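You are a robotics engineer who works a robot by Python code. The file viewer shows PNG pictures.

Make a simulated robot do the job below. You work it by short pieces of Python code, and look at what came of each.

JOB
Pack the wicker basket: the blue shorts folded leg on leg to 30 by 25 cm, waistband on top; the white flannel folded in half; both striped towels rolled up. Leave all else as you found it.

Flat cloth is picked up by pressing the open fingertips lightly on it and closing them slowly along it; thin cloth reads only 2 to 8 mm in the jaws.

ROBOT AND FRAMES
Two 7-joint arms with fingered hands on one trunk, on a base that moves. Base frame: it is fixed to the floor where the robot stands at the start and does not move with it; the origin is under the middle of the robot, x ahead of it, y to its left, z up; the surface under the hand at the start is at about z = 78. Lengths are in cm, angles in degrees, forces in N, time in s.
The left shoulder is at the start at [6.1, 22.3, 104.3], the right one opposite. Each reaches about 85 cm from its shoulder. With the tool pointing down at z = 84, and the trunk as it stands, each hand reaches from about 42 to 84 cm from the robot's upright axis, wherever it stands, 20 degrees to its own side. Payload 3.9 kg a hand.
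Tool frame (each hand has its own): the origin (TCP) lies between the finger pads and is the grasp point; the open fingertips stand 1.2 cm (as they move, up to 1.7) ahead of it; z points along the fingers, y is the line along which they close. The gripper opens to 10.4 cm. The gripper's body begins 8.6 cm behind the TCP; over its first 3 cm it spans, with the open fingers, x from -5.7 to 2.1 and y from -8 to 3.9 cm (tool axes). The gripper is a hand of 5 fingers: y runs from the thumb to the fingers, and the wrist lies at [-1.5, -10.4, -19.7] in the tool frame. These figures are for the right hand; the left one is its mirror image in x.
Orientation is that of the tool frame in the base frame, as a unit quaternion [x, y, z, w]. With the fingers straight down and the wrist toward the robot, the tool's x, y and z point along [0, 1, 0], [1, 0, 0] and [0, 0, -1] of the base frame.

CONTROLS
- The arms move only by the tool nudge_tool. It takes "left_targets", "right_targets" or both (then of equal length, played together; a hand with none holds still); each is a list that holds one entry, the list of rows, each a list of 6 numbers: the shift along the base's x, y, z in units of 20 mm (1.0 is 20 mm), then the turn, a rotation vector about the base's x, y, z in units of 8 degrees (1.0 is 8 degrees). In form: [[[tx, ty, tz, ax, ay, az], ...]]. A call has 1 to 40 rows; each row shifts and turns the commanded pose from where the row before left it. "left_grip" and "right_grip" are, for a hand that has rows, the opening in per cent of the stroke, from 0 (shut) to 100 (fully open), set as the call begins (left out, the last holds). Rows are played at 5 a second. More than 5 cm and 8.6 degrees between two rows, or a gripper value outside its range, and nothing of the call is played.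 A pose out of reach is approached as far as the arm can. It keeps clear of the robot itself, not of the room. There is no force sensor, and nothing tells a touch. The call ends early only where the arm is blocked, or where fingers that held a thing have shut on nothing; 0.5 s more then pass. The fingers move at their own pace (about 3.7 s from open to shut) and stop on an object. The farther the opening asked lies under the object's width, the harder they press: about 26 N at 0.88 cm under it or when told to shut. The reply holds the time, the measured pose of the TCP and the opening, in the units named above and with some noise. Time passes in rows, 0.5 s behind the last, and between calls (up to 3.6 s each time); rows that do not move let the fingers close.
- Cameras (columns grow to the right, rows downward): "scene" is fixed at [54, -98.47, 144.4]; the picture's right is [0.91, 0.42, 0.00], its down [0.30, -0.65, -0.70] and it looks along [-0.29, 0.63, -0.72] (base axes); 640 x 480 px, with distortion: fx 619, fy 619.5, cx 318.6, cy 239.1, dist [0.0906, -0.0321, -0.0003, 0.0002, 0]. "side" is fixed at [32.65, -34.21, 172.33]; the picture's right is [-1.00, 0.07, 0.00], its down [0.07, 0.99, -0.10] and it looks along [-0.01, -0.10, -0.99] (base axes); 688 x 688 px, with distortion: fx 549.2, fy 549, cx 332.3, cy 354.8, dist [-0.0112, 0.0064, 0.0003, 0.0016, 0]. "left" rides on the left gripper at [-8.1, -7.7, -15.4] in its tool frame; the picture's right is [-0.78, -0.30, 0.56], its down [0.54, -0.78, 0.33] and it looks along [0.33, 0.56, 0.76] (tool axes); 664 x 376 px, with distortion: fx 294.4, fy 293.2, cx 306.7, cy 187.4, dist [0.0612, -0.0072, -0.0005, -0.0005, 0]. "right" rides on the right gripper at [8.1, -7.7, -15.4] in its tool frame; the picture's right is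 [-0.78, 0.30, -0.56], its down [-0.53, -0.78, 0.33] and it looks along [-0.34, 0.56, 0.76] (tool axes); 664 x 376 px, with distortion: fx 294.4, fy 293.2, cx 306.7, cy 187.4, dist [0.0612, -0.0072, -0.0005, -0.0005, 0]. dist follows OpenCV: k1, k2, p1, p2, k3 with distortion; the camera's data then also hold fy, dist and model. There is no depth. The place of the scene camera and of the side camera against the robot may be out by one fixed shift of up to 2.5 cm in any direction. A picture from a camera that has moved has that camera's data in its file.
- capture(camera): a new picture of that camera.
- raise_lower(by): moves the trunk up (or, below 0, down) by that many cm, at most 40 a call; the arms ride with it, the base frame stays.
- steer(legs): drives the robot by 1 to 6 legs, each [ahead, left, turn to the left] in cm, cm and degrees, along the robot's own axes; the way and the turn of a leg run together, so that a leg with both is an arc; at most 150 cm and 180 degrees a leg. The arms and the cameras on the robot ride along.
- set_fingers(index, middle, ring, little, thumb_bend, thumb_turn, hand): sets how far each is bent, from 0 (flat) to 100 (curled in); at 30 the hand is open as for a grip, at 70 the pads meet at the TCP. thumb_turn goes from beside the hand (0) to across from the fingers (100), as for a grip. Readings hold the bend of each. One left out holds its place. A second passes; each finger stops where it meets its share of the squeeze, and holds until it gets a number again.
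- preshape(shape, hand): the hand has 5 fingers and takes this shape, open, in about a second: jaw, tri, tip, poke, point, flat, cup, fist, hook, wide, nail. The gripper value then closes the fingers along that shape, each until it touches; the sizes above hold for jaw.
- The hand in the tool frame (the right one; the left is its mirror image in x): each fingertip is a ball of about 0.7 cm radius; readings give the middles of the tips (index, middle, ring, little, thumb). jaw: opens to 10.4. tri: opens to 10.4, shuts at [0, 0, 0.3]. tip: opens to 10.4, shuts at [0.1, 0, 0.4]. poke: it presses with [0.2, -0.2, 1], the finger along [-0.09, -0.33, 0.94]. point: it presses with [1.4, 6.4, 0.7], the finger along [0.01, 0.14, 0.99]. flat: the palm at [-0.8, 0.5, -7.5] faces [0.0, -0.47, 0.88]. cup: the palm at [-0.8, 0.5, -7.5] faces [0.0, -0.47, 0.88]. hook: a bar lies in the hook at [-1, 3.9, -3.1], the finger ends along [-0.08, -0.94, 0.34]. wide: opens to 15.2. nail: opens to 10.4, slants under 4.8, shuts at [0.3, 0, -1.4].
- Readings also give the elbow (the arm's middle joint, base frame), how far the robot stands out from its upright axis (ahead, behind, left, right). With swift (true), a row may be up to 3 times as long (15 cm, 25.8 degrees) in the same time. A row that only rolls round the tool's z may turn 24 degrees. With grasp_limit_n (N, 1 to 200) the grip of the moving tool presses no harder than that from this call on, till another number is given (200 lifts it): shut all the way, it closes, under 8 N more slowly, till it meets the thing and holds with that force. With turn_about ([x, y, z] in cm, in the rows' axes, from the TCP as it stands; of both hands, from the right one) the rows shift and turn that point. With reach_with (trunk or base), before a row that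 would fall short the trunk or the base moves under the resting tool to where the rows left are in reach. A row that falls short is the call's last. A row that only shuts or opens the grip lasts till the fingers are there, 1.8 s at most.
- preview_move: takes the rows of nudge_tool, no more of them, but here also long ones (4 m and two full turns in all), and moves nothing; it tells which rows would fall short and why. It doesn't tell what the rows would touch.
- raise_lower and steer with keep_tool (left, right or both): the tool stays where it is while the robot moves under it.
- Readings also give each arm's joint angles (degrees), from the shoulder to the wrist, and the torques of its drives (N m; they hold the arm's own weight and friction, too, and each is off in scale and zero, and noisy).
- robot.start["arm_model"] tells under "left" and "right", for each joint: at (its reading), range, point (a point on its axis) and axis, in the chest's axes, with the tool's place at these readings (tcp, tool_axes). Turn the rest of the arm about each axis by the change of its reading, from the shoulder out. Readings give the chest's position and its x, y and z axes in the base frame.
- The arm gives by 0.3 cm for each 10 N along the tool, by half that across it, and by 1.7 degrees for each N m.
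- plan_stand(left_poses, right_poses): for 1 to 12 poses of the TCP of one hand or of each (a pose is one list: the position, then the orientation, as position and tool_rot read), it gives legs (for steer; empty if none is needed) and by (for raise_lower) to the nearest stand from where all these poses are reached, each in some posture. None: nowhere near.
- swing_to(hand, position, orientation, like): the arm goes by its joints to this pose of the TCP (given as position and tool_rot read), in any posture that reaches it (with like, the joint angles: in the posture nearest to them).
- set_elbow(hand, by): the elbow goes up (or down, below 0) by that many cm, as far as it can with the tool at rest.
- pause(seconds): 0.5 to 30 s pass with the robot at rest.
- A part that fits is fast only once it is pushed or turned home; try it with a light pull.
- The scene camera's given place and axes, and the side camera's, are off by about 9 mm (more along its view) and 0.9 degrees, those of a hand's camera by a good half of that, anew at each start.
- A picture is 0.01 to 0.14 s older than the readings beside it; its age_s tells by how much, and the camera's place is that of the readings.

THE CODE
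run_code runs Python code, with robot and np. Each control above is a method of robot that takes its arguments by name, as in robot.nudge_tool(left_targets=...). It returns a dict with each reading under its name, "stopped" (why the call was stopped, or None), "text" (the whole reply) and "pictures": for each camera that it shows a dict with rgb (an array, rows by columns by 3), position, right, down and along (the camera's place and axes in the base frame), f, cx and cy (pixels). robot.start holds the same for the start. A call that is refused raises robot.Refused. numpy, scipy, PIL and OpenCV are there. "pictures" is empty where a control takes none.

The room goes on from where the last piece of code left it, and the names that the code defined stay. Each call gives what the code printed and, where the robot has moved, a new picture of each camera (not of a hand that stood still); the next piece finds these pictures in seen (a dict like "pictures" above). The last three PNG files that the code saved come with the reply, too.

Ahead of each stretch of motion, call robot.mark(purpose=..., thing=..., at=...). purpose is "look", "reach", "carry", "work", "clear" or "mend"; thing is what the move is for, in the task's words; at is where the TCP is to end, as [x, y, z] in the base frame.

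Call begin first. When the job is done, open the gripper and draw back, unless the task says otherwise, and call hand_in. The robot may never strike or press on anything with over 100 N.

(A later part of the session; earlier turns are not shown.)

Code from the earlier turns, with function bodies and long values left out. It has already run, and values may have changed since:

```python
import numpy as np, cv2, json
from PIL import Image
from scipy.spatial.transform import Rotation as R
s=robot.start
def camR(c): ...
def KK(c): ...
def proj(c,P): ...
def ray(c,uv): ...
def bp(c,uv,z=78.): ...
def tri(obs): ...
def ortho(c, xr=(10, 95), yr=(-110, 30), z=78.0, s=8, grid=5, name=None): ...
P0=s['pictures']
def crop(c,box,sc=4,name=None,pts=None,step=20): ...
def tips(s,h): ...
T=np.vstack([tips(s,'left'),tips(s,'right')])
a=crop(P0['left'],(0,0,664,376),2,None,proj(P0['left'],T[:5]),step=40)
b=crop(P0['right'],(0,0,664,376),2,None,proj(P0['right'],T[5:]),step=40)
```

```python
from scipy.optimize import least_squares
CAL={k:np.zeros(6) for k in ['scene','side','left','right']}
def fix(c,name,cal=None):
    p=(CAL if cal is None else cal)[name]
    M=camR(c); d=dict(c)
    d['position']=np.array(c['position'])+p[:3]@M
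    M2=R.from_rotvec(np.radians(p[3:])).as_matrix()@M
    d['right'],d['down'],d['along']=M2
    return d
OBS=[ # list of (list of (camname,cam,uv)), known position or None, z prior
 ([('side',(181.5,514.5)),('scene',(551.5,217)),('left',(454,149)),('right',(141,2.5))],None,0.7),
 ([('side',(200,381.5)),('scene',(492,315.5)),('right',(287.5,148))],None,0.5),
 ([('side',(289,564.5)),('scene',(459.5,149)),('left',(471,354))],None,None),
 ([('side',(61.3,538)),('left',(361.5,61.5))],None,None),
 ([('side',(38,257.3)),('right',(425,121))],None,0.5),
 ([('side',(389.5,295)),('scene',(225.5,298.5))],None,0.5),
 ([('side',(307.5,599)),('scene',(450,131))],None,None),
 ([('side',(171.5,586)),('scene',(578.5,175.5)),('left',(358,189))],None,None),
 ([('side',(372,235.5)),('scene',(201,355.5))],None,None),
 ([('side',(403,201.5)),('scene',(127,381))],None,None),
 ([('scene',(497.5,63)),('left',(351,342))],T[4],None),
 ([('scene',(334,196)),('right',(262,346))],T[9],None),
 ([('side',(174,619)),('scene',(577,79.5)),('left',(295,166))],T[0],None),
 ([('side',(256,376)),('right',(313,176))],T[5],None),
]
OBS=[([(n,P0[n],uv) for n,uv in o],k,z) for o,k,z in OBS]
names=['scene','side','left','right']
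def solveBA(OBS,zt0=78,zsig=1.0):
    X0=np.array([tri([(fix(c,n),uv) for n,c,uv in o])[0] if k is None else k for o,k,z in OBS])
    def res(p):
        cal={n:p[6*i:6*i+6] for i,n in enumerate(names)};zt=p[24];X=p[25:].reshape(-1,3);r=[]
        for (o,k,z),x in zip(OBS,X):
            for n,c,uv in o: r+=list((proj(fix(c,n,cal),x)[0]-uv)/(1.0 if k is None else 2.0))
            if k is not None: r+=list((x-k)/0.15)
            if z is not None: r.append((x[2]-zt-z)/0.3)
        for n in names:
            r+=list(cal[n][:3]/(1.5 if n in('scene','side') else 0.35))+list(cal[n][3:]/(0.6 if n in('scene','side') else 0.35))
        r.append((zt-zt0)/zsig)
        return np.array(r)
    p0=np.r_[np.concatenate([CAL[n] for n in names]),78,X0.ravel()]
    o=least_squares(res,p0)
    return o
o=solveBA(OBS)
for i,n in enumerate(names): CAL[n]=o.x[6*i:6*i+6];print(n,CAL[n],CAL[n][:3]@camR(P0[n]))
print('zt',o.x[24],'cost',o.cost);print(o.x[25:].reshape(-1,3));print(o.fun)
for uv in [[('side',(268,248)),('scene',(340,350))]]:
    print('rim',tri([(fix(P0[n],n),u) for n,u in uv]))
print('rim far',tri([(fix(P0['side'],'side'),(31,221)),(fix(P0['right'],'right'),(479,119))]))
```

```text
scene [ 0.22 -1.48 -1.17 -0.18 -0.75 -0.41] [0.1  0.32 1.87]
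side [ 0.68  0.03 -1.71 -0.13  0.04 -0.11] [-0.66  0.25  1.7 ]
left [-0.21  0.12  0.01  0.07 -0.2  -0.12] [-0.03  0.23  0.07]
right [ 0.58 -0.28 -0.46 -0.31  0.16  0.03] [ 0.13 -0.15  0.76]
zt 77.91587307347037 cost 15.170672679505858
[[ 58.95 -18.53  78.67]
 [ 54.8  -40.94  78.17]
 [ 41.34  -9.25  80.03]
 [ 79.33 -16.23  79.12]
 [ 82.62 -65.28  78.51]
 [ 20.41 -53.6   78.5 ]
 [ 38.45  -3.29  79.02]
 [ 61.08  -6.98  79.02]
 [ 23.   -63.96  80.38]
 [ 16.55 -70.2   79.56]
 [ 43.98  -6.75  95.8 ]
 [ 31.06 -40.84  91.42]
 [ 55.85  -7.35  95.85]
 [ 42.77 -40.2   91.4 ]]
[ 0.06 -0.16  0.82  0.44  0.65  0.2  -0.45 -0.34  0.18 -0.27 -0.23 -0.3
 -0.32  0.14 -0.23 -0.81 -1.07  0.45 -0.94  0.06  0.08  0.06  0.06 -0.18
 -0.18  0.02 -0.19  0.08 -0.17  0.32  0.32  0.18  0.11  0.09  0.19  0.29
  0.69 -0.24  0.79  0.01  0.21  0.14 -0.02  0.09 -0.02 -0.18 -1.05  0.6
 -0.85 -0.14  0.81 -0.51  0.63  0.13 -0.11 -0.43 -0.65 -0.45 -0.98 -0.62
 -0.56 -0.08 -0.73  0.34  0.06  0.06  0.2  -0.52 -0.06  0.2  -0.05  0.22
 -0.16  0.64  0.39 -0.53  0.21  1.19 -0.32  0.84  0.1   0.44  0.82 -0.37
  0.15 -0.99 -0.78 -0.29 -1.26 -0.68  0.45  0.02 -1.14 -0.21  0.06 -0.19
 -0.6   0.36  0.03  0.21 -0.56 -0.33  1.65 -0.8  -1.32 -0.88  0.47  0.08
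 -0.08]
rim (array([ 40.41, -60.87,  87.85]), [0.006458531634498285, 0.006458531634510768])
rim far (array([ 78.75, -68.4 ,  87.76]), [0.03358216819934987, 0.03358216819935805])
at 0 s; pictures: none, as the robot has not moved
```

```python
cs=fix(P0['side'],'side')
e=bp(cs,[(439.5,27),(376,687)],78);print(e,np.degrees(np.arctan2(*(e[1]-e[0])[[0,1]])))
TH=-np.arctan2(*(e[1]-e[0])[[0,1]])
TH=np.radians(-9.7)
RT=R.from_euler('z',TH)
def W(p): return RT.apply(np.array(p,float))   # table -> base
def U(p): return RT.inv().apply(np.array(p,float))
def top(c,ur=(20,100),vr=(-100,40),z=78.3,s=10,grid=5,name=None):
    d=dict(c);d['position']=U(c['position'])
    for k in('right','down','along'): d[k]=U(c[k])
    return ortho(d,ur,vr,z,s,grid,name)
top(cs,name='o1.png')
print(U(e)); print(U(o.x[25:].reshape(-1,3)))
print('rim',U(bp(cs,[(270,251),(29,222),(298,14),(62,0)],88)))
AM=s['arm_model']
def fk(h,q):
    m=AM[h];Rr=np.eye(3);t=np.zeros(3);pts=[];ax=[]
    for i in range(7):
        a=np.array(m['axis'][i]);a=a/np.linalg.norm(a);p=np.array(m['point'][i])
        pts.append(Rr@p+t);ax.append(Rr@a)
        Ri=R.from_rotvec(a*np.radians(q[i]-m['at'][i])).as_matrix()
        t=Rr@(p-Ri@p)+t;Rr=Rr@Ri
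    return Rr@np.array(m['tcp'])+t,Rr@np.array(m['tool_axes']).T,np.array(pts),np.array(ax)
def chest_of(st): return np.array(st['chest position']),np.array(st['chest axes']).T
def chest_at(u,v,hd,st=s):
    # chest pose if the robot stood at table coords u,v with heading hd (rel. table)
    p,M=chest_of(st);x,y,h0=st['robot x, y, heading']
    Rz=R.from_euler('z',TH+np.radians(hd-h0))
    return Rz.apply(p-[x,y,0])+W([u,v,0]),Rz.as_matrix()@M
def ik(h,pos,rot,ch,q0,iters=80):
    pc=ch[1].T@(pos-ch[0]);Rc=ch[1].T@rot.as_matrix();q=np.array(q0,float);rg=np.array(AM[h]['range'])
    for it in range(iters):
        p,M,pts,ax=fk(h,q)
        e=np.r_[pc-p,20*R.from_matrix(Rc@M.T).as_rotvec()]
        if np.linalg.norm(e)<0.02:break
        J=np.vstack([np.cross(ax,p-pts).T,20*ax.T])
        w=np.ones(7)
        for _ in range(3):
            Jw=J*w;dq=w*(Jw.T@np.linalg.solve(Jw@Jw.T+2*np.eye(6),e))
            bad=((q<=rg[:,0]+2.01)&(dq<0))|((q>=rg[:,1]-2.01)&(dq>0))
            if not (bad&(w>0)).any():break
            w[bad]=0
        dq=np.degrees(dq);dq*=min(1,15/np.abs(dq).max())
        q=np.clip(q+dq,rg[:,0]+2,rg[:,1]-2)
    return q,np.linalg.norm(e),ch[1]@pts[3]+ch[0]
R0=R.from_quat([0.70711,0.70711,0,0])
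def ori(yaw=0,pitch=0,roll=0):
    # yaw about vertical (rel. table), pitch>0: fingers tip toward tool y (forward), roll>0: fingers tip to the left
    return RT*R.from_euler('z',yaw,degrees=True)*R.from_euler('x',roll,degrees=True)*R.from_euler('y',-pitch,degrees=True)*R0
print(ori(0,20).as_matrix())
for h,pts in(('right',[(89,-43),(85,-43),(34,-43)]),('left',[(78,-5),(46,-5)])):
  for st in[(0,-24,0),(5,-24,0),(8,-24,0),(-8,-24,0)]:
    for p in pts:
        q,er,el=ik(h,W([*p,79]),ori(),chest_at(*st),s[h+'_joint angles']);print(h,st,p,q.round(),round(er,1),U(el))
```

```text
[[   6.61 -104.1    78.  ]
 [  28.34   11.95   78.  ]] 10.603878450853006
[[  24.06 -101.49   78.  ]
 [  25.92   16.55   78.  ]]
[[ 61.23  -8.34  78.67]
 [ 60.91 -31.12  78.17]
 [ 42.31  -2.15  80.03]
 [ 80.93  -2.63  79.12]
 [ 92.44 -50.43  78.51]
 [ 29.15 -49.4   78.5 ]
 [ 38.46   3.24  79.02]
 [ 61.39   3.41  79.02]
 [ 33.45 -59.17  80.38]
 [ 28.15 -66.41  79.56]
 [ 44.49   0.75  95.8 ]
 [ 37.5  -35.02  91.42]
 [ 56.29   2.16  95.85]
 [ 48.93 -32.42  91.4 ]]
rim [[ 49.7  -52.68  88.  ]
 [ 89.29 -53.91  88.  ]
 [ 49.39 -94.03  88.  ]
 [ 89.67 -93.02  88.  ]]
[[ 0.17  0.93  0.34]
 [ 0.99 -0.16 -0.06]
 [ 0.    0.34 -0.94]]
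right (0, -24, 0) (89, -43) [-64. 145.  54.  71.  63. -26.  66.] 17.7 [ 32.99 -63.74 110.57]
right (0, -24, 0) (85, -43) [-64. 145.  55.  73.  61. -29.  68.] 14.6 [ 33.   -63.72 110.6 ]
right (0, -24, 0) (34, -43) [-41. 139.  32. 142.  51. -55. 109.] 4.4 [ 26.75 -66.87 119.08]
right (5, -24, 0) (89, -43) [-64. 145.  54.  74.  62. -28.  68.] 13.8 [ 38.   -63.72 110.6 ]
right (5, -24, 0) (85, -43) [-64. 145.  51.  74.  72. -25.  60.] 10.5 [ 38.01 -63.67 110.68]
right (5, -24, 0) (34, -43) [-38. 145.  30. 142.  61. -50. 107.] 7.9 [ 32.42 -64.33 121.3 ]
right (8, -24, 0) (89, -43) [-64. 145.  51.  74.  72. -24.  60.] 11.3 [ 41.01 -63.67 110.68]
right (8, -24, 0) (85, -43) [-64. 145.  52.  76.  72. -27.  61.] 8.3 [ 41.01 -63.66 110.7 ]
right (8, -24, 0) (34, -43) [  59.   49.  -56.  142.   55. -111.   75.] 9.9 [ 31.81 -69.8   90.1 ]
right (-8, -24, 0) (89, -43) [-64. 145.  53.  67.  65. -20.  64.] 24.3 [ 24.98 -63.78 110.51]
right (-8, -24, 0) (85, -43) [-64. 145.  55.  69.  61. -24.  67.] 20.9 [ 24.99 -63.74 110.57]
right (-8, -24, 0) (34, -43) [-45. 136.  35. 138.  41. -58. 110.] 0.0 [ 18.76 -68.23 116.95]
left (0, -24, 0) (78, -5) [ 93.  12. -84.  30.  69. -52.  22.] 0.0 [ 38.12   3.46 100.72]
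left (0, -24, 0) (46, -5) [ 92.  57. -93. 130.  44. -77.  79.] 0.0 [ 25.13  24.83 101.41]
left (5, -24, 0) (78, -5) [ 93.  26. -87.  58.  62. -56.  40.] 0.0 [ 41.    10.97 100.75]
left (5, -24, 0) (46, -5) [ 91.  60. -94. 140.  41. -81.  85.] 0.0 [ 28.6   25.88 101.39]
left (8, -24, 0) (78, -5) [ 93.  31. -88.  70.  59. -59.  47.] 0.0 [ 42.7   13.73 100.86]
left (8, -24, 0) (46, -5) [ 83.  60. -85. 142.  43. -85.  82.] 1.5 [31.02 25.93 99.23]
left (-8, -24, 0) (78, -5) [ 94.   8. -97.  19.  84. -40.  18.] 6.2 [30.36 -3.34 99.85]
left (-8, -24, 0) (46, -5) [ 93.  50. -91. 113.  48. -70.  70.] 0.0 [ 20.05  22.42 101.3 ]
at 0 s; pictures: o1.png
```

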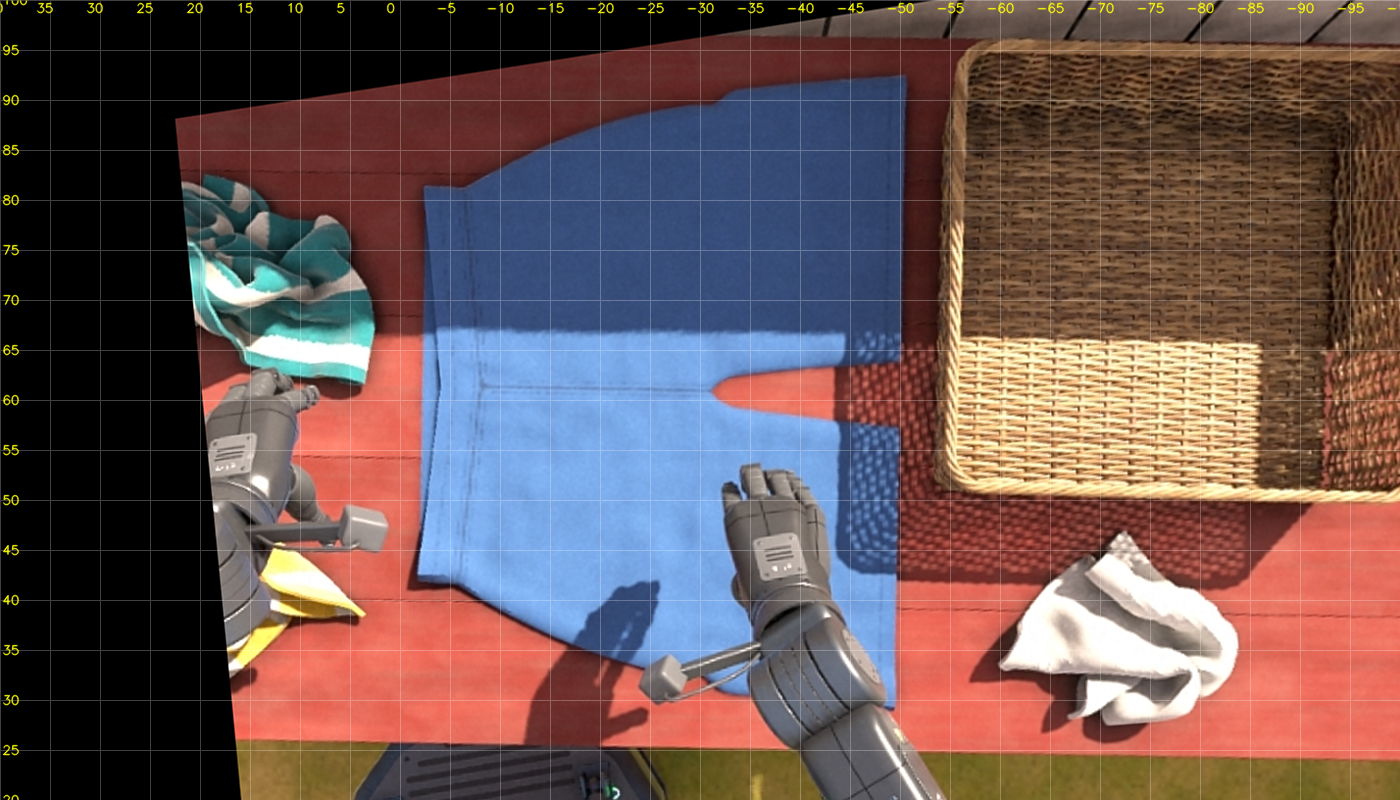

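```python
def pose(p,r): return list(map(float,W(p)))+list(map(float,r.as_quat()))
for L,Rr in [([pose((78,-5,79),ori())],[pose((88,-43,79),ori())]),([pose((46,-5,79),ori())],[pose((34,-43,79),ori())]),([pose((78,-5,79),ori()),pose((46,-5,79),ori())],[pose((88,-43,79),ori()),pose((34,-43,79),ori())])]:
    try: r=robot.plan_stand(left_poses=L,right_poses=Rr);print(r)
    except Exception as ex: print(ex)
d=(W((85,-30,82))-np.array(s['right_position']))/2
r=robot.preview_move(right_targets=[[list(map(float,d))+[0,0,-1.2]]]);print(r)
```

```text
{'stopped': None, 'text': 'legs: [[22.5, -15.0, 0.0]]\nby: 10.0', 'legs': [[22.5, -15.0, 0.0]], 'by': 10.0, 'pictures': {}}
{'stopped': None, 'text': 'legs: []\nby: 0.0', 'legs': [], 'by': 0.0, 'pictures': {}}
{'stopped': None, 'text': 'legs: [[22.5, -30.0, 0.0]]\nby: 20.0', 'legs': [[22.5, -30.0, 0.0]], 'by': 20.0, 'pictures': {}}
{'stopped': None, 'text': 'right hand would fall short: row 1 (row 1: the arm is stretched; short by 2.7 cm and 1.0 degrees; the last pose is in reach with the trunk moved by -10.0 cm; with reach_with the robot looks for a place from which the rows are in reach)\nright fingertips at the last pose, as now bent (base frame): [[84.5, -44.2, 81.8], [84.3, -45.9, 81.7], [84.0, -47.5, 82.1], [83.5, -49.0, 84.0], [72.8, -42.8, 81.9]]', 'right hand would fall short': 'row 1 (row 1: the arm is stretched; short by 2.7 cm and 1.0 degrees; the last pose is in reach with the trunk moved by -10.0 cm; with reach_with the robot looks for a place from which the rows are in reach)', 'right fingertips at the last pose, as now bent (base frame)': [[84.5, -44.2, 81.8], [84.3, -45.9, 81.7], [84.0, -47.5, 82.1], [83.5, -49.0, 84.0], [72.8, -42.8, 81.9]], 'pictures': {}}
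at 0 s; pictures: scene, side
```

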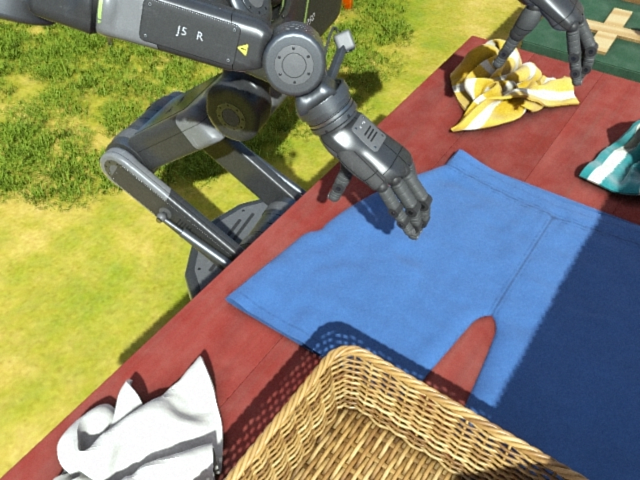

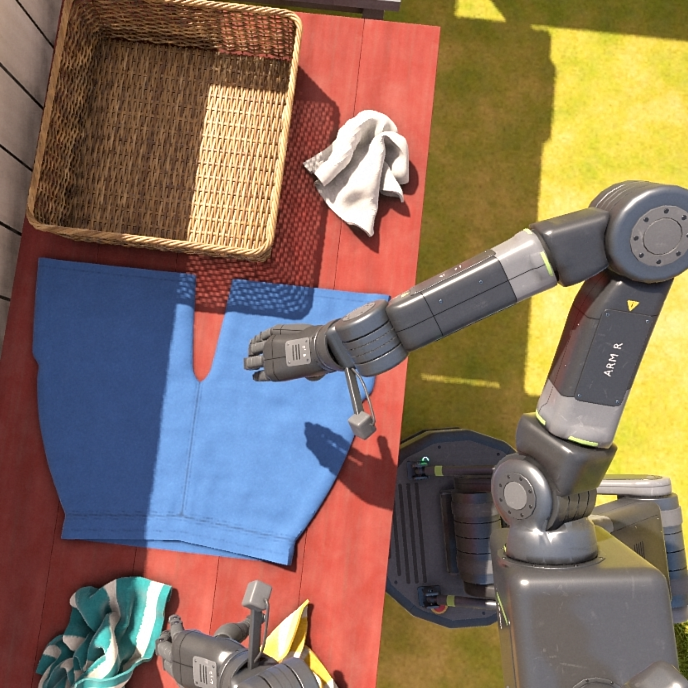

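```python
TH=np.radians(-10.4);RT=R.from_euler('z',TH)
for x in (78,80,82,84,86,88,91,94):
    d=(np.array((x,-22.3,79.5))-np.array(s['right_position']))/2
    r=robot.preview_move(right_targets=[[list(map(float,d))+[0,0,0]]]);print(x,r['text'].split('\n')[0])
```

```text
78 every row is in reach
80 right hand would fall short: row 1 (row 1: the arm is stretched; short by 0.5 cm and 0.0 degrees; the last pose is in reach with the trunk moved by -15.0 cm; with reach_with the robot looks for a place from which the rows are in reach)
82 right hand would fall short: row 1 (row 1: the arm is stretched; short by 2.7 cm and 0.0 degrees; the last pose is in reach with the trunk moved by -5.0 cm; with reach_with the robot looks for a place from which the rows are in reach)
84 right hand would fall short: row 1 (row 1: the arm is stretched; short by 4.9 cm and 0.0 degrees; the last pose is in reach with the trunk moved by -10.0 cm; with reach_with the robot looks for a place from which the rows are in reach)
86 right hand would fall short: row 1 (row 1: the arm is stretched; short by 7.1 cm and 0.0 degrees; the last pose is in reach with the trunk moved by -15.0 cm; with reach_with the robot looks for a place from which the rows are in reach)
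88 right hand would fall short: row 1 (row 1: the arm is stretched; short by 9.3 cm and 0.0 degrees; no clear posture reaches the last pose from here; it does with the base 10.0 cm ahead and 0.0 to the left and the trunk moved by -15.0; with reach_with the robot looks for a place from which the rows are in reach)
91 right hand would fall short: row 1 (row 1: the arm is stretched; short by 12.5 cm and 0.0 degrees; no clear posture reaches the last pose from here; it does with the base 10.0 cm ahead and 0.0 to the left and the trunk moved by -15.0; with reach_with the robot looks for a place from which the rows are in reach)
94 right hand would fall short: row 1 (row 1: the arm is stretched; short by 15.6 cm and 0.0 degrees; no clear posture reaches the last pose from here; it does with the base 20.0 cm ahead and 0.0 to the left; with reach_with the robot looks for a place from which the rows are in reach)
at 0 s; pictures: scene, side
```

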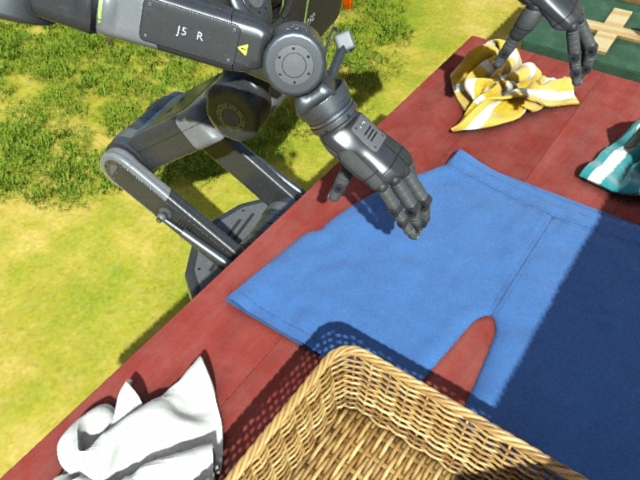

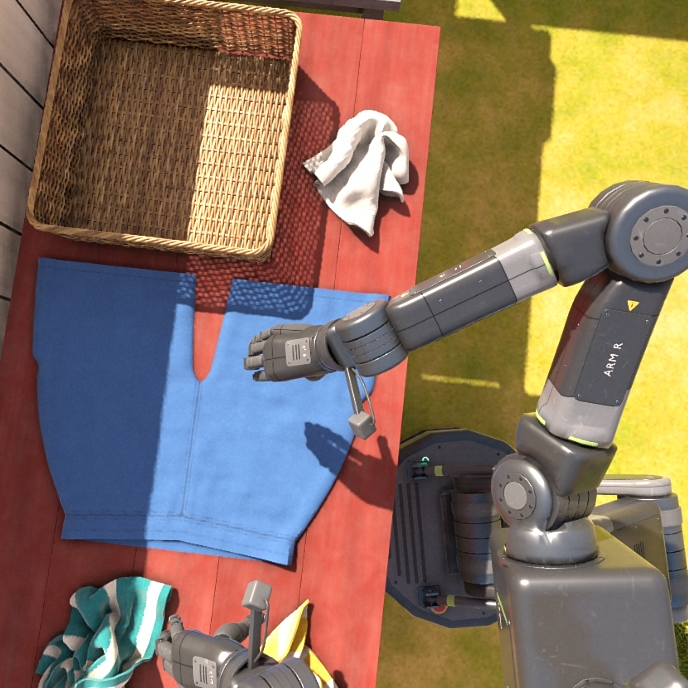

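```python
from scipy.interpolate import PchipInterpolator
from scipy.spatial.transform import Slerp
ST=dict(s);CMD={};LOG=[]
def sync(hs=('left','right')):
    for h in hs: CMD[h]=(np.array(ST[h+'_position'],float),R.from_quat(ST[h+'_tool_rot']))
sync()
def upd(r):
    for k,v in r.items():
        if k!='pictures': ST[k]=v
    LOG.append({k:v for k,v in r.items() if k not in('pictures','text')})
    return r
def ypr(rot):
    e=(RT.inv()*rot*R0.inv()).as_euler('ZXY',degrees=True);return np.array([e[0],-e[2],e[1]])
def show(hs=('left','right'),tip=False):
    x,y,hd=ST['robot x, y, heading']
    print('t',ST['time'],'stopped',ST['stopped'],'| robot',U([x,y,0])[:2],round(hd-np.degrees(TH),1),'chest',U(ST['chest position']))
    for h in hs:
        print(' ',h,'pos',U(ST[h+'_position']),'cmd',U(CMD[h][0]),'ypr',ypr(R.from_quat(ST[h+'_tool_rot'])).round(1),'gap',ST[h+'_finger_gap'],'\n     q',ST[h+'_joint angles'],'tq',ST[h+'_joint torques'],'elb',U(ST[h+'_elbow']))
        if tip: print('     tips',ST[h+'_fingertips'],'bend',ST[h+'_bend'],'\n     tipsW',U(tips(ST,h)).round(1).tolist())
def dense(h,wps,N=400):
    P=[CMD[h][0]];Q=[CMD[h][1]]
    for w in wps:
        p,q=(w if isinstance(w,tuple) and len(w)==2 else (w,None))
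        P.append(W(p) if p is not None else P[-1]);Q.append(q if q is not None else Q[-1])
    return np.array(P),Q
def mkrows(paths,v=4.0,w=7.0,n=None,ease=True,hold=0,lin=False):
    # paths: {hand: waypoints}; equal number of waypoints -> synchronised
    D={h:dense(h,wp) for h,wp in paths.items()}
    m=max(len(P) for P,Q in D.values())
    for h,(P,Q) in D.items(): assert len(P)==m,'same number of waypoints'
    seg=np.array([max(max(np.linalg.norm(P[i+1]-P[i])/v,np.degrees((Q[i+1]*Q[i].inv()).magnitude())/w) for P,Q in D.values()) for i in range(m-1)])+1e-3
    t=np.r_[0,np.cumsum(seg)]
    n0=n or max(1,int(np.ceil(t[-1]*(1.15 if ease else 1))))
    while True:
        a=np.linspace(0,1,n0+1)
        if ease and n0>=4:
            k=np.arange(n0)+0.5;sp=np.minimum(1,np.minimum(k,n0-k)/2.0+0.15);a=np.r_[0,np.cumsum(sp)]/sp.sum()
        tt=np.clip(a*t[-1],0,t[-1]);out={};ok=True
        for h,(P,Q) in D.items():
            pp=PchipInterpolator(t,P)(tt) if (m>2 and not lin) else np.stack([np.interp(tt,t,P[:,j]) for j in range(3)],1)
            qq=Slerp(t,R.concatenate(Q))(tt)
            dp=np.diff(pp,axis=0);dr=np.degrees((qq[1:]*qq[:-1].inv()).as_rotvec())
            if np.linalg.norm(dp,axis=1).max()>4.9 or np.linalg.norm(dr,axis=1).max()>8.4: ok=False
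            out[h]=np.vstack([np.c_[dp/2,dr/8],np.zeros((hold,6))])
        if ok: return out
        n0+=1
def play(rows,lg=None,rg=None,**kw):
    n=len(next(iter(rows.values())));r=None
    for i in range(0,n,40):
        a={h+'_targets':[rows[h][i:i+40].tolist()] for h in rows}
        if i==0:
            if lg is not None:a['left_grip']=lg
            if rg is not None:a['right_grip']=rg
        r=upd(robot.nudge_tool(**a,**kw))
        for h in rows:
            p,q=CMD[h]
            for x in rows[h][i:i+40]: p=p+2*x[:3];q=R.from_rotvec(np.radians(8*x[3:]))*q
            CMD[h]=(p,q)
        if r['stopped'] or 'short' in r['text']:
            print('!!',r['stopped'],[l for l in r['text'].split('\n') if 'short' in l or 'note' in l]);sync(rows.keys());break
    return r
def prev(rows):
    a={h+'_targets':[rows[h][:40].tolist()] for h in rows}
    r=robot.preview_move(**a);t=[l for l in r['text'].split('\n') if 'fingertips' not in l];print('preview',len(next(iter(rows.values()))),t);return 'every row is in reach' in r['text']
def go(L=None,Rr=None,lg=None,rg=None,v=4.0,w=7.0,n=None,ease=True,hold=0,lin=False,check=False,dry=False,**kw):
    paths={h:p for h,p in(('left',L),('right',Rr)) if p is not None}
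    rows=mkrows(paths,v,w,n,ease,hold,lin)
    if check or dry:
        ok=prev(rows)
        if dry: return ok
        if not ok: raise RuntimeError('not in reach')
    return play(rows,lg,rg,**kw)
def mark(purpose,thing,p): robot.mark(purpose=purpose,thing=thing,at=[round(float(x),1) for x in W(p)])
def drive(u,v,hd,**kw):
    x,y,h0=ST['robot x, y, heading'];d=R.from_euler('z',-h0,degrees=True).apply(W([u,v,0])-[x,y,0]);turn=hd+np.degrees(TH)-h0
    # a leg with both is an arc: undo its chord's turn
    a=np.radians(turn);k=1 if abs(a)<1e-4 else (a/2)/np.sin(a/2)
    d=R.from_euler('z',-a/2).apply(d)*k
    r=upd(robot.steer(legs=[[float(d[0]),float(d[1]),float(turn)]],**kw));sync();return r
def cam(n,pics=None):
    c=(pics or {}).get(n) if pics else None
    if c is None: c=robot.capture(camera=n)['pictures'][n]
    return fix(c,n)
mark('reach','blue shorts',(88,-44,79.5))
r=drive(7,-24,7);print(r['text']);show()
```

```text
time: 2.4
left_position: [51.88, -34.32, 96.11]
left_tool_rot: [0.729, 0.685, -0.001, -0.001]
left_finger_gap: 10.38
left_shape: jaw
left_bend: [30.0, 30.0, 30.0, 30.0, 30.0, 97.0]
left_fingertips: [[-0.6, 5.83, 0.32], [1.21, 5.92, 0.39], [2.78, 6.02, 0.08], [4.33, 5.77, -1.9], [0.01, -5.83, 0.26]]
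left_joint angles: [110.9, 8.0, -80.7, 97.4, 64.7, -97.9, 85.5]
left_joint torques: [15.58, 1.5, 7.23, -0.59, -0.82, 0.09, 0.03]
left_elbow: [42.0, -2.0, 110.7]
right_position: [36.74, -67.7, 91.66]
right_tool_rot: [0.729, 0.685, 0.001, -0.002]
right_finger_gap: 10.38
right_shape: jaw
right_bend: [30.0, 30.0, 30.0, 30.0, 30.0, 97.0]
right_fingertips: [[0.58, 5.78, 0.28], [-1.1, 5.88, 0.39], [-2.78, 5.85, 0.01], [-4.26, 5.77, -1.9], [0.03, -5.87, 0.23]]
right_joint angles: [43.5, 122.7, -35.6, 132.0, 93.4, -40.2, 30.7]
right_joint torques: [2.19, 5.99, 6.8, -1.02, -0.46, 0.43, 0.07]
right_elbow: [-2.5, -74.8, 119.2]
trunk travel left (down, up): [-16.8, 22.3]
robot x, y, heading: [2.51, -24.43, -3.5]
stands out: [58.0, 43.0, 30.0, 58.0]
chest position: [4.63, -24.93, 104.96]
chest axes: [[0.9823, -0.0602, -0.1776], [0.0617, 0.9981, 0.0028], [0.1771, -0.0137, 0.9841]]
t 2.4 stopped None | robot [  6.88 -23.58] 6.9 chest [  9.05 -23.68 104.96]
  left pos [ 57.22 -24.39  96.11] cmd [ 57.22 -24.39  96.11] ypr [ 6.8 -0.2 -0. ] gap 10.38 
     q [110.9, 8.0, -80.7, 97.4, 64.7, -97.9, 85.5] tq [15.58, 1.5, 7.23, -0.59, -0.82, 0.09, 0.03] elb [ 41.67   5.61 110.7 ]
  right pos [ 48.36 -59.96  91.66] cmd [ 48.36 -59.96  91.66] ypr [ 6.8 -0.1  0.2] gap 10.38 
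     q [43.5, 122.7, -35.6, 132.0, 93.4, -40.2, 30.7] tq [2.19, 5.99, 6.8, -1.02, -0.46, 0.43, 0.07] elb [ 11.04 -74.02 119.2 ]
at 2 s; pictures: scene, right, left, side
```

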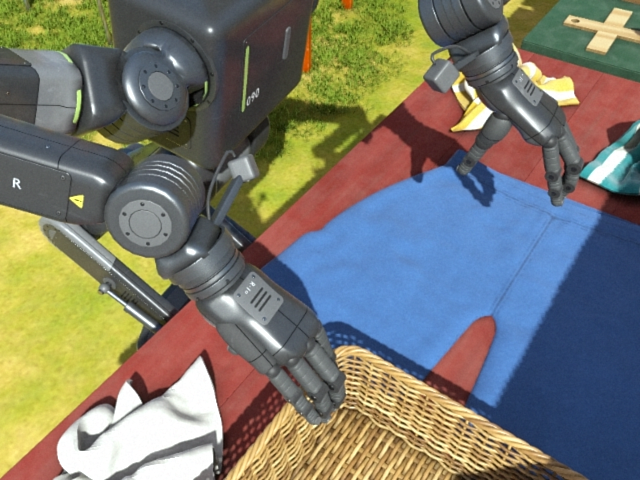

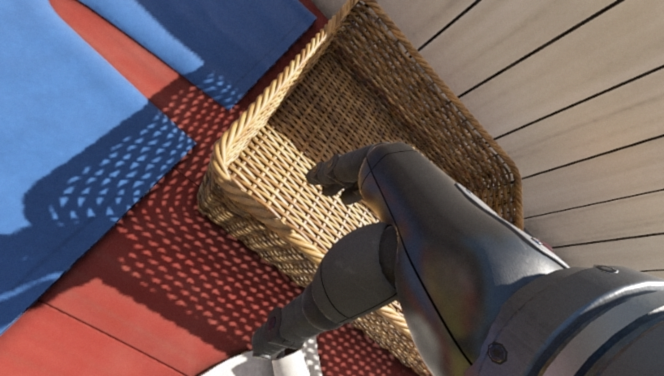

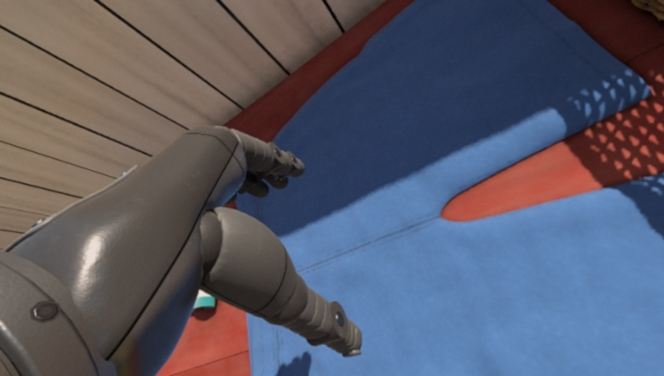

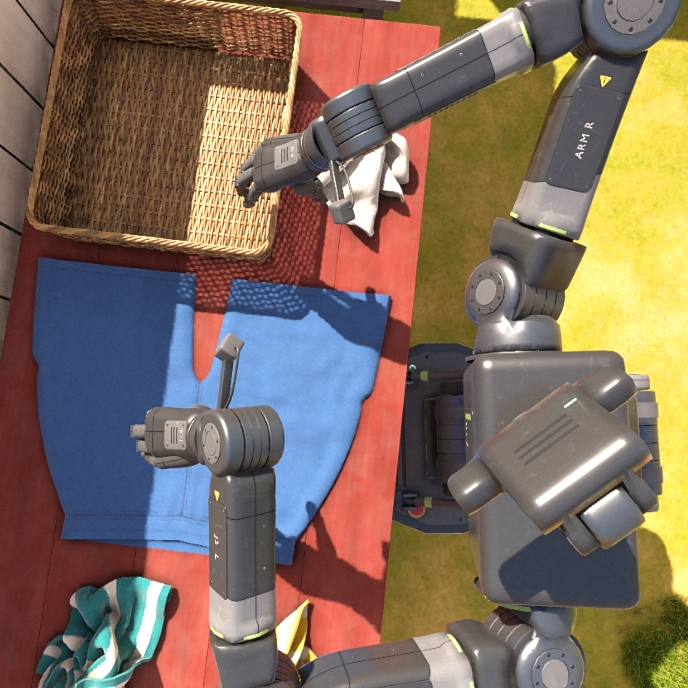

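```python
print(U(o.x[25:].reshape(-1,3))[:6])
cs=cam('side');print(U(bp(cs,[(35,300),(37,380),(65,516),(61.3,538)],78.6)))
mark('reach','blue shorts',(87.8,-43.5,80))
r=go(L=[((66,-15,96),ori(3)),((76,-7.5,90),ori(0)),((77.3,-6.8,83),ori(0))],
     Rr=[((60,-47,95),ori(3)),((84,-43,90),ori(0)),((87.6,-43,83),ori(0))],lg=65,rg=68,check=True)
show(tip=True)
```

```text
[[ 61.32  -7.59  78.67]
 [ 61.29 -30.37  78.17]
 [ 42.33  -1.64  80.03]
 [ 80.95  -1.64  79.12]
 [ 93.05 -49.3   78.51]
 [ 29.75 -49.04  78.5 ]]
[[ 92.24 -41.56  78.6 ]
 [ 89.59 -27.56  78.6 ]
 [ 81.12  -5.14  78.6 ]
 [ 81.19  -1.47  78.6 ]]
preview 15 ['every row is in reach']
t 7.5 stopped None | robot [  6.89 -23.58] 6.9 chest [  9.3  -23.43 104.97]
  left pos [77.15 -6.69 83.13] cmd [77.3 -6.8 83. ] ypr [ 0.1 -0.1  0.1] gap 6.85 
     q [95.9, 17.6, -83.9, 60.8, 60.5, -62.9, 41.4] tq [19.27, -0.05, 6.63, 0.78, -0.43, 0.61, -0.03] elb [ 40.7   10.93 102.2 ]
     tips [[-0.6, 4.21, 0.35], [1.09, 4.11, 0.39], [2.81, 4.08, -0.05], [4.34, 4.22, -1.27], [0.04, -4.16, 0.2]] bend [44.0, 44.0, 44.0, 44.0, 43.0, 99.0] 
     tipsW [[81.4, -7.3, 82.8], [81.3, -5.6, 82.7], [81.2, -3.9, 83.2], [81.4, -2.3, 84.4], [73.0, -6.7, 82.9]]
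  right pos [ 87.51 -42.87  83.16] cmd [ 87.6 -43.   83. ] ypr [ 0.   0.1 -0.1] gap 7.25 
     q [88.1, 19.6, -50.1, 35.9, 43.3, -64.3, 17.1] tq [18.79, 0.47, 4.1, 3.89, -0.37, 0.46, 0.08] elb [ 47.36 -50.89  99.  ]
     tips [[0.59, 4.13, 0.38], [-1.07, 4.19, 0.41], [-2.76, 4.34, -0.02], [-4.26, 4.44, -1.3], [-0.07, -4.32, 0.33]] bend [43.0, 43.0, 43.0, 44.0, 42.0, 99.0] 
     tipsW [[91.6, -42.3, 82.8], [91.7, -43.9, 82.8], [91.8, -45.6, 83.2], [91.9, -47.1, 84.5], [83.2, -42.9, 82.8]]
at 7 s; pictures: scene, right, left, side
```

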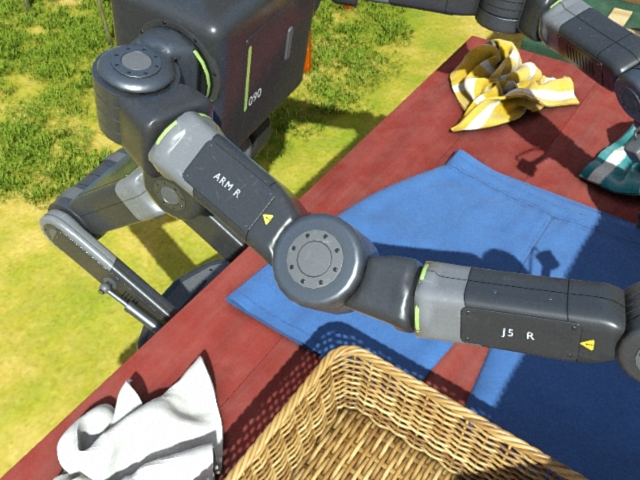

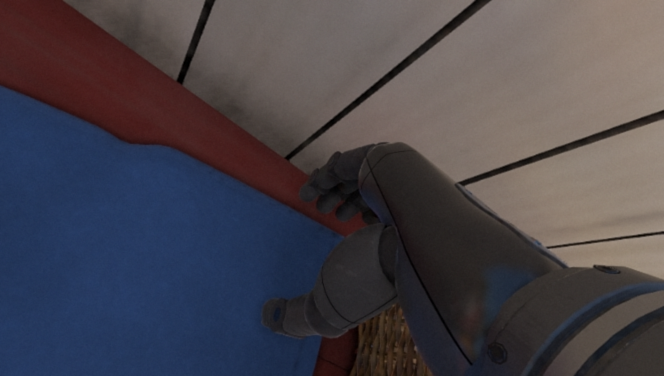

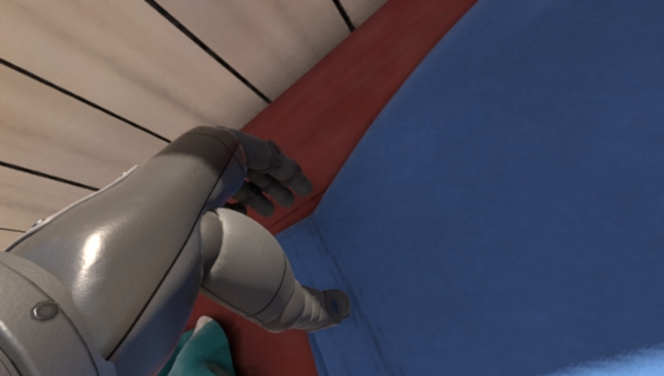

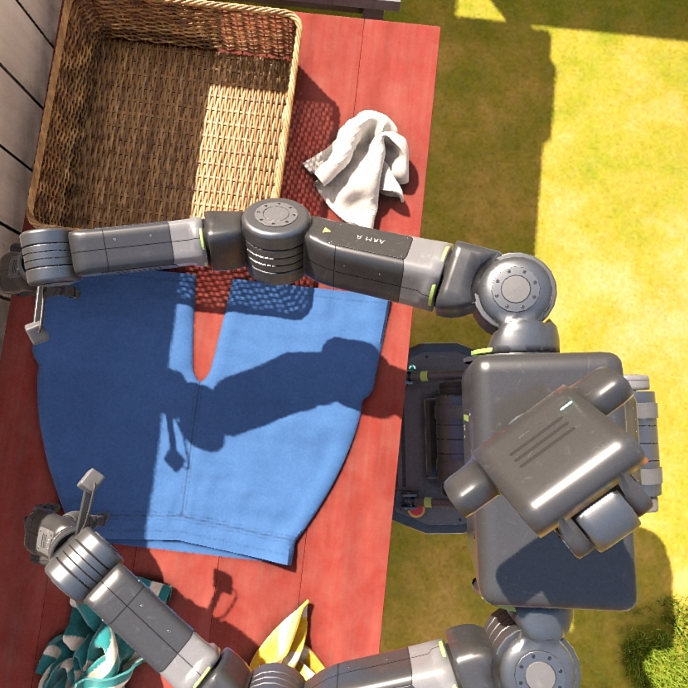

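```python
def jac(h,st=None):
    st=st or ST
    p,M,pts,ax=fk(h,st[h+'_joint angles']);C=chest_of(st)[1]
    return C@np.cross(ax,p-pts).T/100
def force(h,ref):
    J=jac(h);dt=np.array(ST[h+'_joint torques'])-np.array(ref[h+'_joint torques'])
    jz=J[2];return float(-(jz@dt)/(jz@jz))   # upward force on the hand
ref0=dict(ST)
r=go(L=[(77.3,-6.8,80.6)],Rr=[(87.6,-43,80.4)],n=3)
show();ref=dict(ST)
print([force(h,ref0) for h in('left','right')])
r=go(L=[(77.3,-6.8,79.9)],Rr=[(87.6,-43,79.7)],n=2)
show(tip=True);print([force(h,ref) for h in('left','right')])
```

```text
t 8.5 stopped None | robot [  6.89 -23.58] 6.9 chest [  9.32 -23.43 104.97]
  left pos [77.18 -6.7  80.75] cmd [77.3 -6.8 80.6] ypr [ 0.1 -0.2 -0. ] gap 6.85 
     q [93.7, 17.4, -84.2, 60.2, 58.9, -60.9, 42.0] tq [18.99, 0.45, 6.5, 1.42, -0.52, 0.59, 0.09] elb [ 40.62  10.81 100.9 ]
  right pos [ 87.5  -42.91  80.52] cmd [ 87.6 -43.   80.4] ypr [ 0.  -0.1 -0.1] gap 7.25 
     q [85.8, 19.3, -50.0, 35.1, 42.7, -61.7, 17.2] tq [18.92, -0.09, 4.08, 3.62, -0.36, 0.59, -0.02] elb [ 47.12 -50.73  97.8 ]
[0.36019158950304303, -0.04203409950309663]
t 9.5 stopped None | robot [  6.89 -23.58] 6.9 chest [  9.31 -23.42 104.96]
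  left pos [77.22 -6.67 80.05] cmd [77.3 -6.8 79.9] ypr [ 0.1 -0.2 -0. ] gap 6.85 
     q [93.0, 17.2, -84.3, 59.8, 58.5, -60.3, 42.0] tq [18.93, 0.23, 6.67, 1.54, -0.52, 0.59, 0.06] elb [ 40.63  10.71 100.5 ]
     tips [[-0.6, 4.21, 0.35], [1.09, 4.11, 0.39], [2.81, 4.08, -0.05], [4.34, 4.22, -1.27], [0.04, -4.16, 0.2]] bend [44.0, 44.0, 44.0, 44.0, 43.0, 99.0] 
     tipsW [[81.4, -7.3, 79.7], [81.3, -5.6, 79.6], [81.3, -3.9, 80.1], [81.4, -2.3, 81.3], [73.1, -6.6, 79.9]]
  right pos [ 87.48 -42.85  79.9 ] cmd [ 87.6 -43.   79.7] ypr [ 0.1  0.1 -0.1] gap 7.25 
     q [85.3, 19.2, -49.9, 35.0, 42.6, -61.0, 17.3] tq [18.74, 0.4, 4.25, 3.71, -0.33, 0.53, 0.05] elb [ 47.13 -50.73  97.5 ]
     tips [[0.59, 4.13, 0.38], [-1.07, 4.19, 0.41], [-2.76, 4.34, -0.02], [-4.26, 4.44, -1.3], [-0.07, -4.32, 0.33]] bend [43.0, 43.0, 43.0, 44.0, 42.0, 99.0] 
     tipsW [[91.6, -42.3, 79.5], [91.7, -43.9, 79.5], [91.8, -45.6, 79.9], [91.9, -47.1, 81.2], [83.2, -42.9, 79.6]]
[-0.04777307179209688, 0.11997466398677212]
at 9 s; pictures: scene, right, left, side
```

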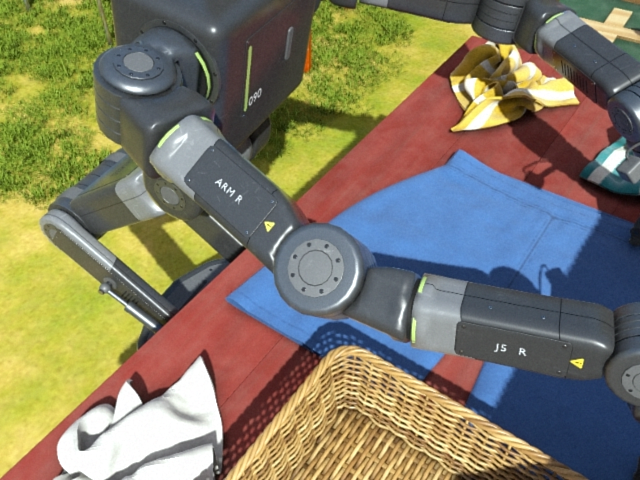

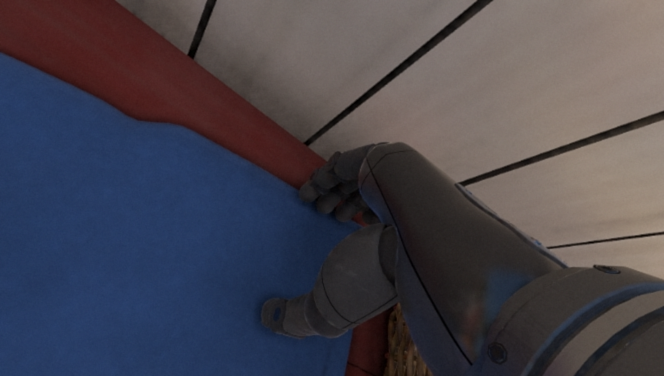

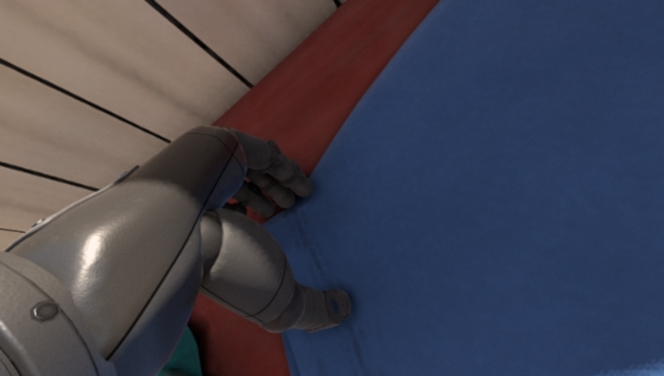

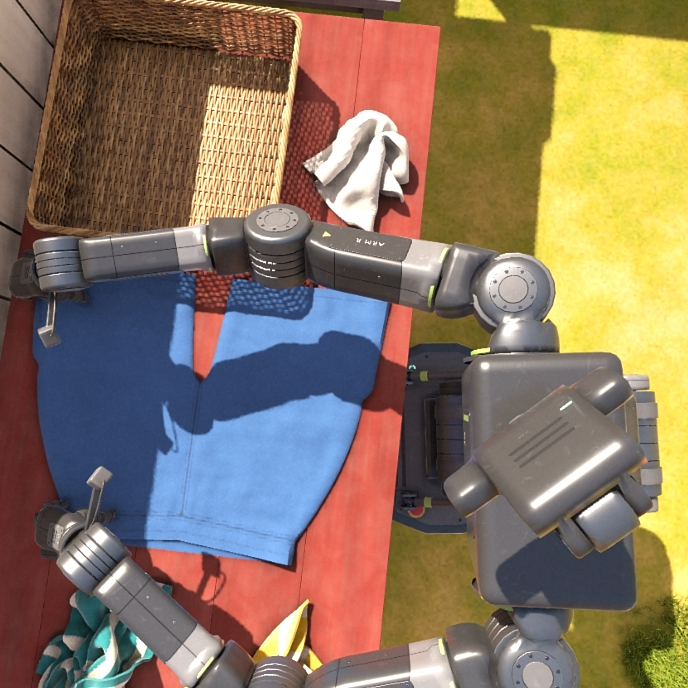

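```python
def touch(hs,ref,step=0.4,fmin=3.0,zmin=78.2):
    hs=list(hs)
    while hs:
        rows={h:np.array([[0,0,-step/2,0,0,0.]]) for h in hs}
        play(rows)
        for h in list(hs):
            f=force(h,ref);print(h,'z',round(ST[h+'_position'][2],2),'cmd',round(CMD[h][0][2],2),'F',round(f,1))
            if f>fmin or CMD[h][0][2]<zmin+0.05: hs.remove(h)
touch(['left','right'],ref)
show(tip=True)
```

```text
left z 79.64 cmd 79.5 F 0.4
right z 79.43 cmd 79.3 F -0.1
left z 79.46 cmd 79.1 F 3.6
right z 79.29 cmd 78.9 F 2.9
right z 79.22 cmd 78.5 F 7.7
t 11.7 stopped None | robot [  6.88 -23.59] 6.9 chest [  9.12 -23.42 104.98]
  left pos [77.19 -6.67 79.43] cmd [77.3 -6.8 79.1] ypr [0.1 0.2 0. ] gap 6.57 
     q [92.2, 17.0, -84.4, 59.3, 57.8, -59.5, 42.1] tq [16.67, -0.35, 5.25, 1.11, -0.21, 0.32, -0.02] elb [ 40.65  10.61 100.1 ]
     tips [[-0.6, 4.21, 0.35], [1.09, 4.11, 0.39], [2.81, 4.08, -0.05], [4.34, 4.22, -1.27], [-0.05, -4.19, 0.21]] bend [44.0, 44.0, 44.0, 44.0, 46.0, 99.0] 
     tipsW [[81.4, -7.3, 79.1], [81.3, -5.6, 79.1], [81.3, -3.9, 79.5], [81.4, -2.3, 80.7], [73.0, -6.7, 79.2]]
  right pos [ 87.51 -42.83  79.22] cmd [ 87.6 -43.   78.5] ypr [ 0.1  0.4 -0. ] gap 6.91 
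     q [84.8, 18.7, -49.8, 33.6, 42.4, -59.6, 16.8] tq [13.16, 0.37, 2.48, 2.43, -0.1, 0.07, 0.04] elb [ 47.08 -50.43  97.2 ]
     tips [[0.59, 4.13, 0.38], [-1.05, 4.22, 0.41], [-2.76, 4.34, -0.02], [-4.26, 4.44, -1.3], [-0.12, -4.46, 0.14]] bend [43.0, 43.0, 43.0, 44.0, 45.0, 99.0] 
     tipsW [[91.6, -42.2, 78.9], [91.7, -43.9, 78.8], [91.9, -45.6, 79.3], [91.9, -47.1, 80.6], [83.0, -43.0, 79.0]]
at 12 s; pictures: scene, right, left, side
```

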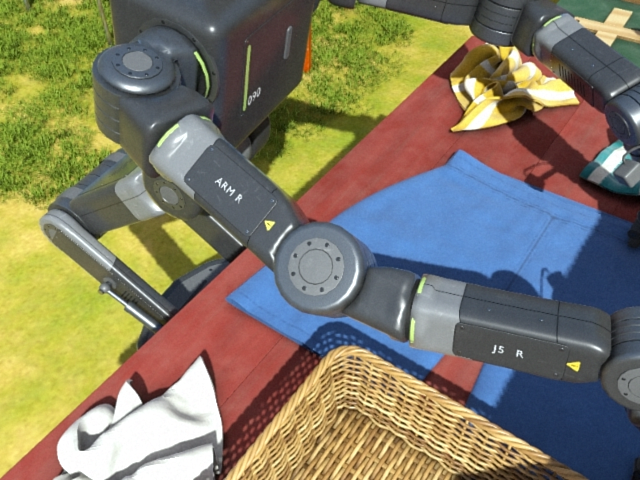

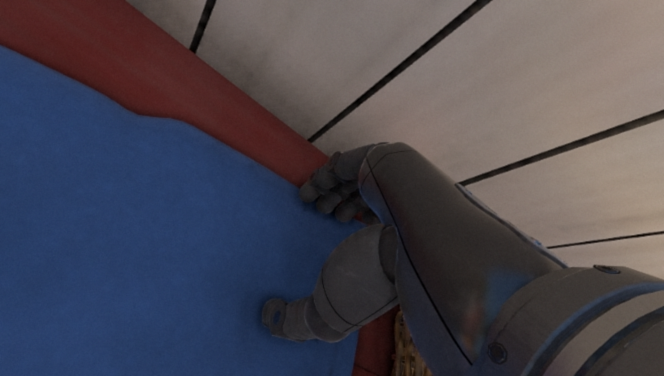

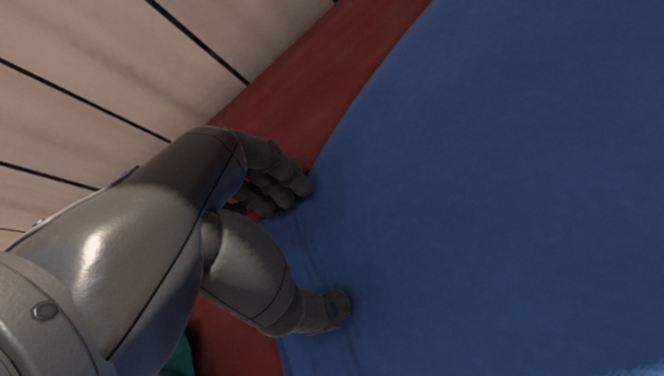

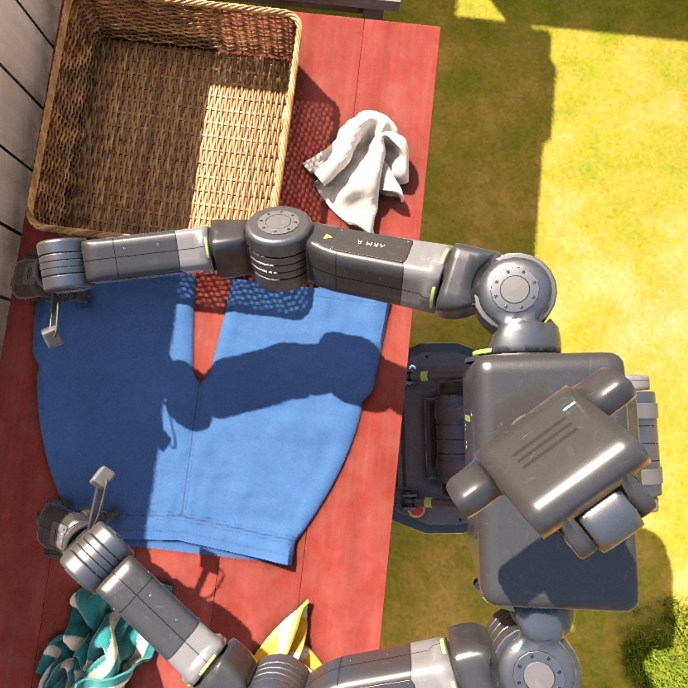

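```python
r=go(L=[(75.3,-6.8,79.0)],Rr=[(85.3,-43,78.75)],lg=0,rg=0,n=11,ease=False,hold=3)
show(tip=True);print([force(h,ref) for h in('left','right')])
def bright(c,g=0.6): 
    im=c['rgb'] if isinstance(c,dict) else c
    return (255*(im/255.)**g).astype(np.uint8)
def hands(r,name='h.png',g=0.65,sc=2):
    ims=[crop(bright(r['pictures'][n],g),(0,0,664,376),sc,step=40) for n in('left','right') if n in r['pictures']]
    Image.fromarray(np.vstack(ims)).save(name)
print(r['pictures'].keys())
hands(r)
```

```text
t 15.0 stopped None | robot [  6.89 -23.58] 6.9 chest [  9.07 -23.42 104.97]
  left pos [75.15 -6.74 79.53] cmd [75.3 -6.8 79. ] ypr [ 0.   0.1 -0.1] gap 0.0 
     q [91.8, 20.4, -84.4, 66.9, 56.1, -61.5, 46.0] tq [14.98, 1.21, 4.6, 0.61, -0.57, 0.22, -0.03] elb [ 39.92  12.41 100.  ]
     tips [[-0.53, 0.36, 0.45], [0.71, 0.28, 0.45], [2.86, 0.15, 0.04], [4.2, 0.19, -1.18], [-0.11, -1.31, 0.32]] bend [70.0, 71.0, 72.0, 72.0, 67.0, 100.0] 
     tipsW [[75.5, -7.3, 79.1], [75.4, -6.0, 79.1], [75.3, -3.9, 79.5], [75.3, -2.5, 80.7], [73.8, -6.9, 79.2]]
  right pos [ 85.07 -42.67  79.37] cmd [ 85.3  -43.    78.75] ypr [ 0.1  0.2 -0.1] gap 0.0 
     q [80.4, 24.2, -49.7, 48.2, 41.0, -65.1, 23.1] tq [13.96, 1.23, 3.56, 2.51, -0.44, 0.15, 0.0] elb [ 45.91 -53.49  95.2 ]
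     tips [[0.63, 0.17, 0.31], [-1.1, 0.25, 0.35], [-2.74, 0.04, 0.04], [-4.32, 0.05, -1.18], [0.04, -1.82, 0.34]] bend [70.0, 71.0, 72.0, 72.0, 64.0, 100.0] 
     tipsW [[85.2, -42.0, 79.1], [85.3, -43.8, 79.0], [85.1, -45.4, 79.3], [85.1, -47.0, 80.6], [83.3, -42.6, 79.0]]
[6.116213298236005, 6.3761587529913255]
dict_keys([])
Traceback (most recent call last):
  File "code12", line 11, in <module>
    hands(r)
    ~~~~~^^^
  File "code12", line 9, in hands
    Image.fromarray(np.vstack(ims)).save(name)
                    ~~~~~~~~~^^^^^
ValueError: need at least one array to concatenate
at 15 s; pictures: scene, right, left, side
```

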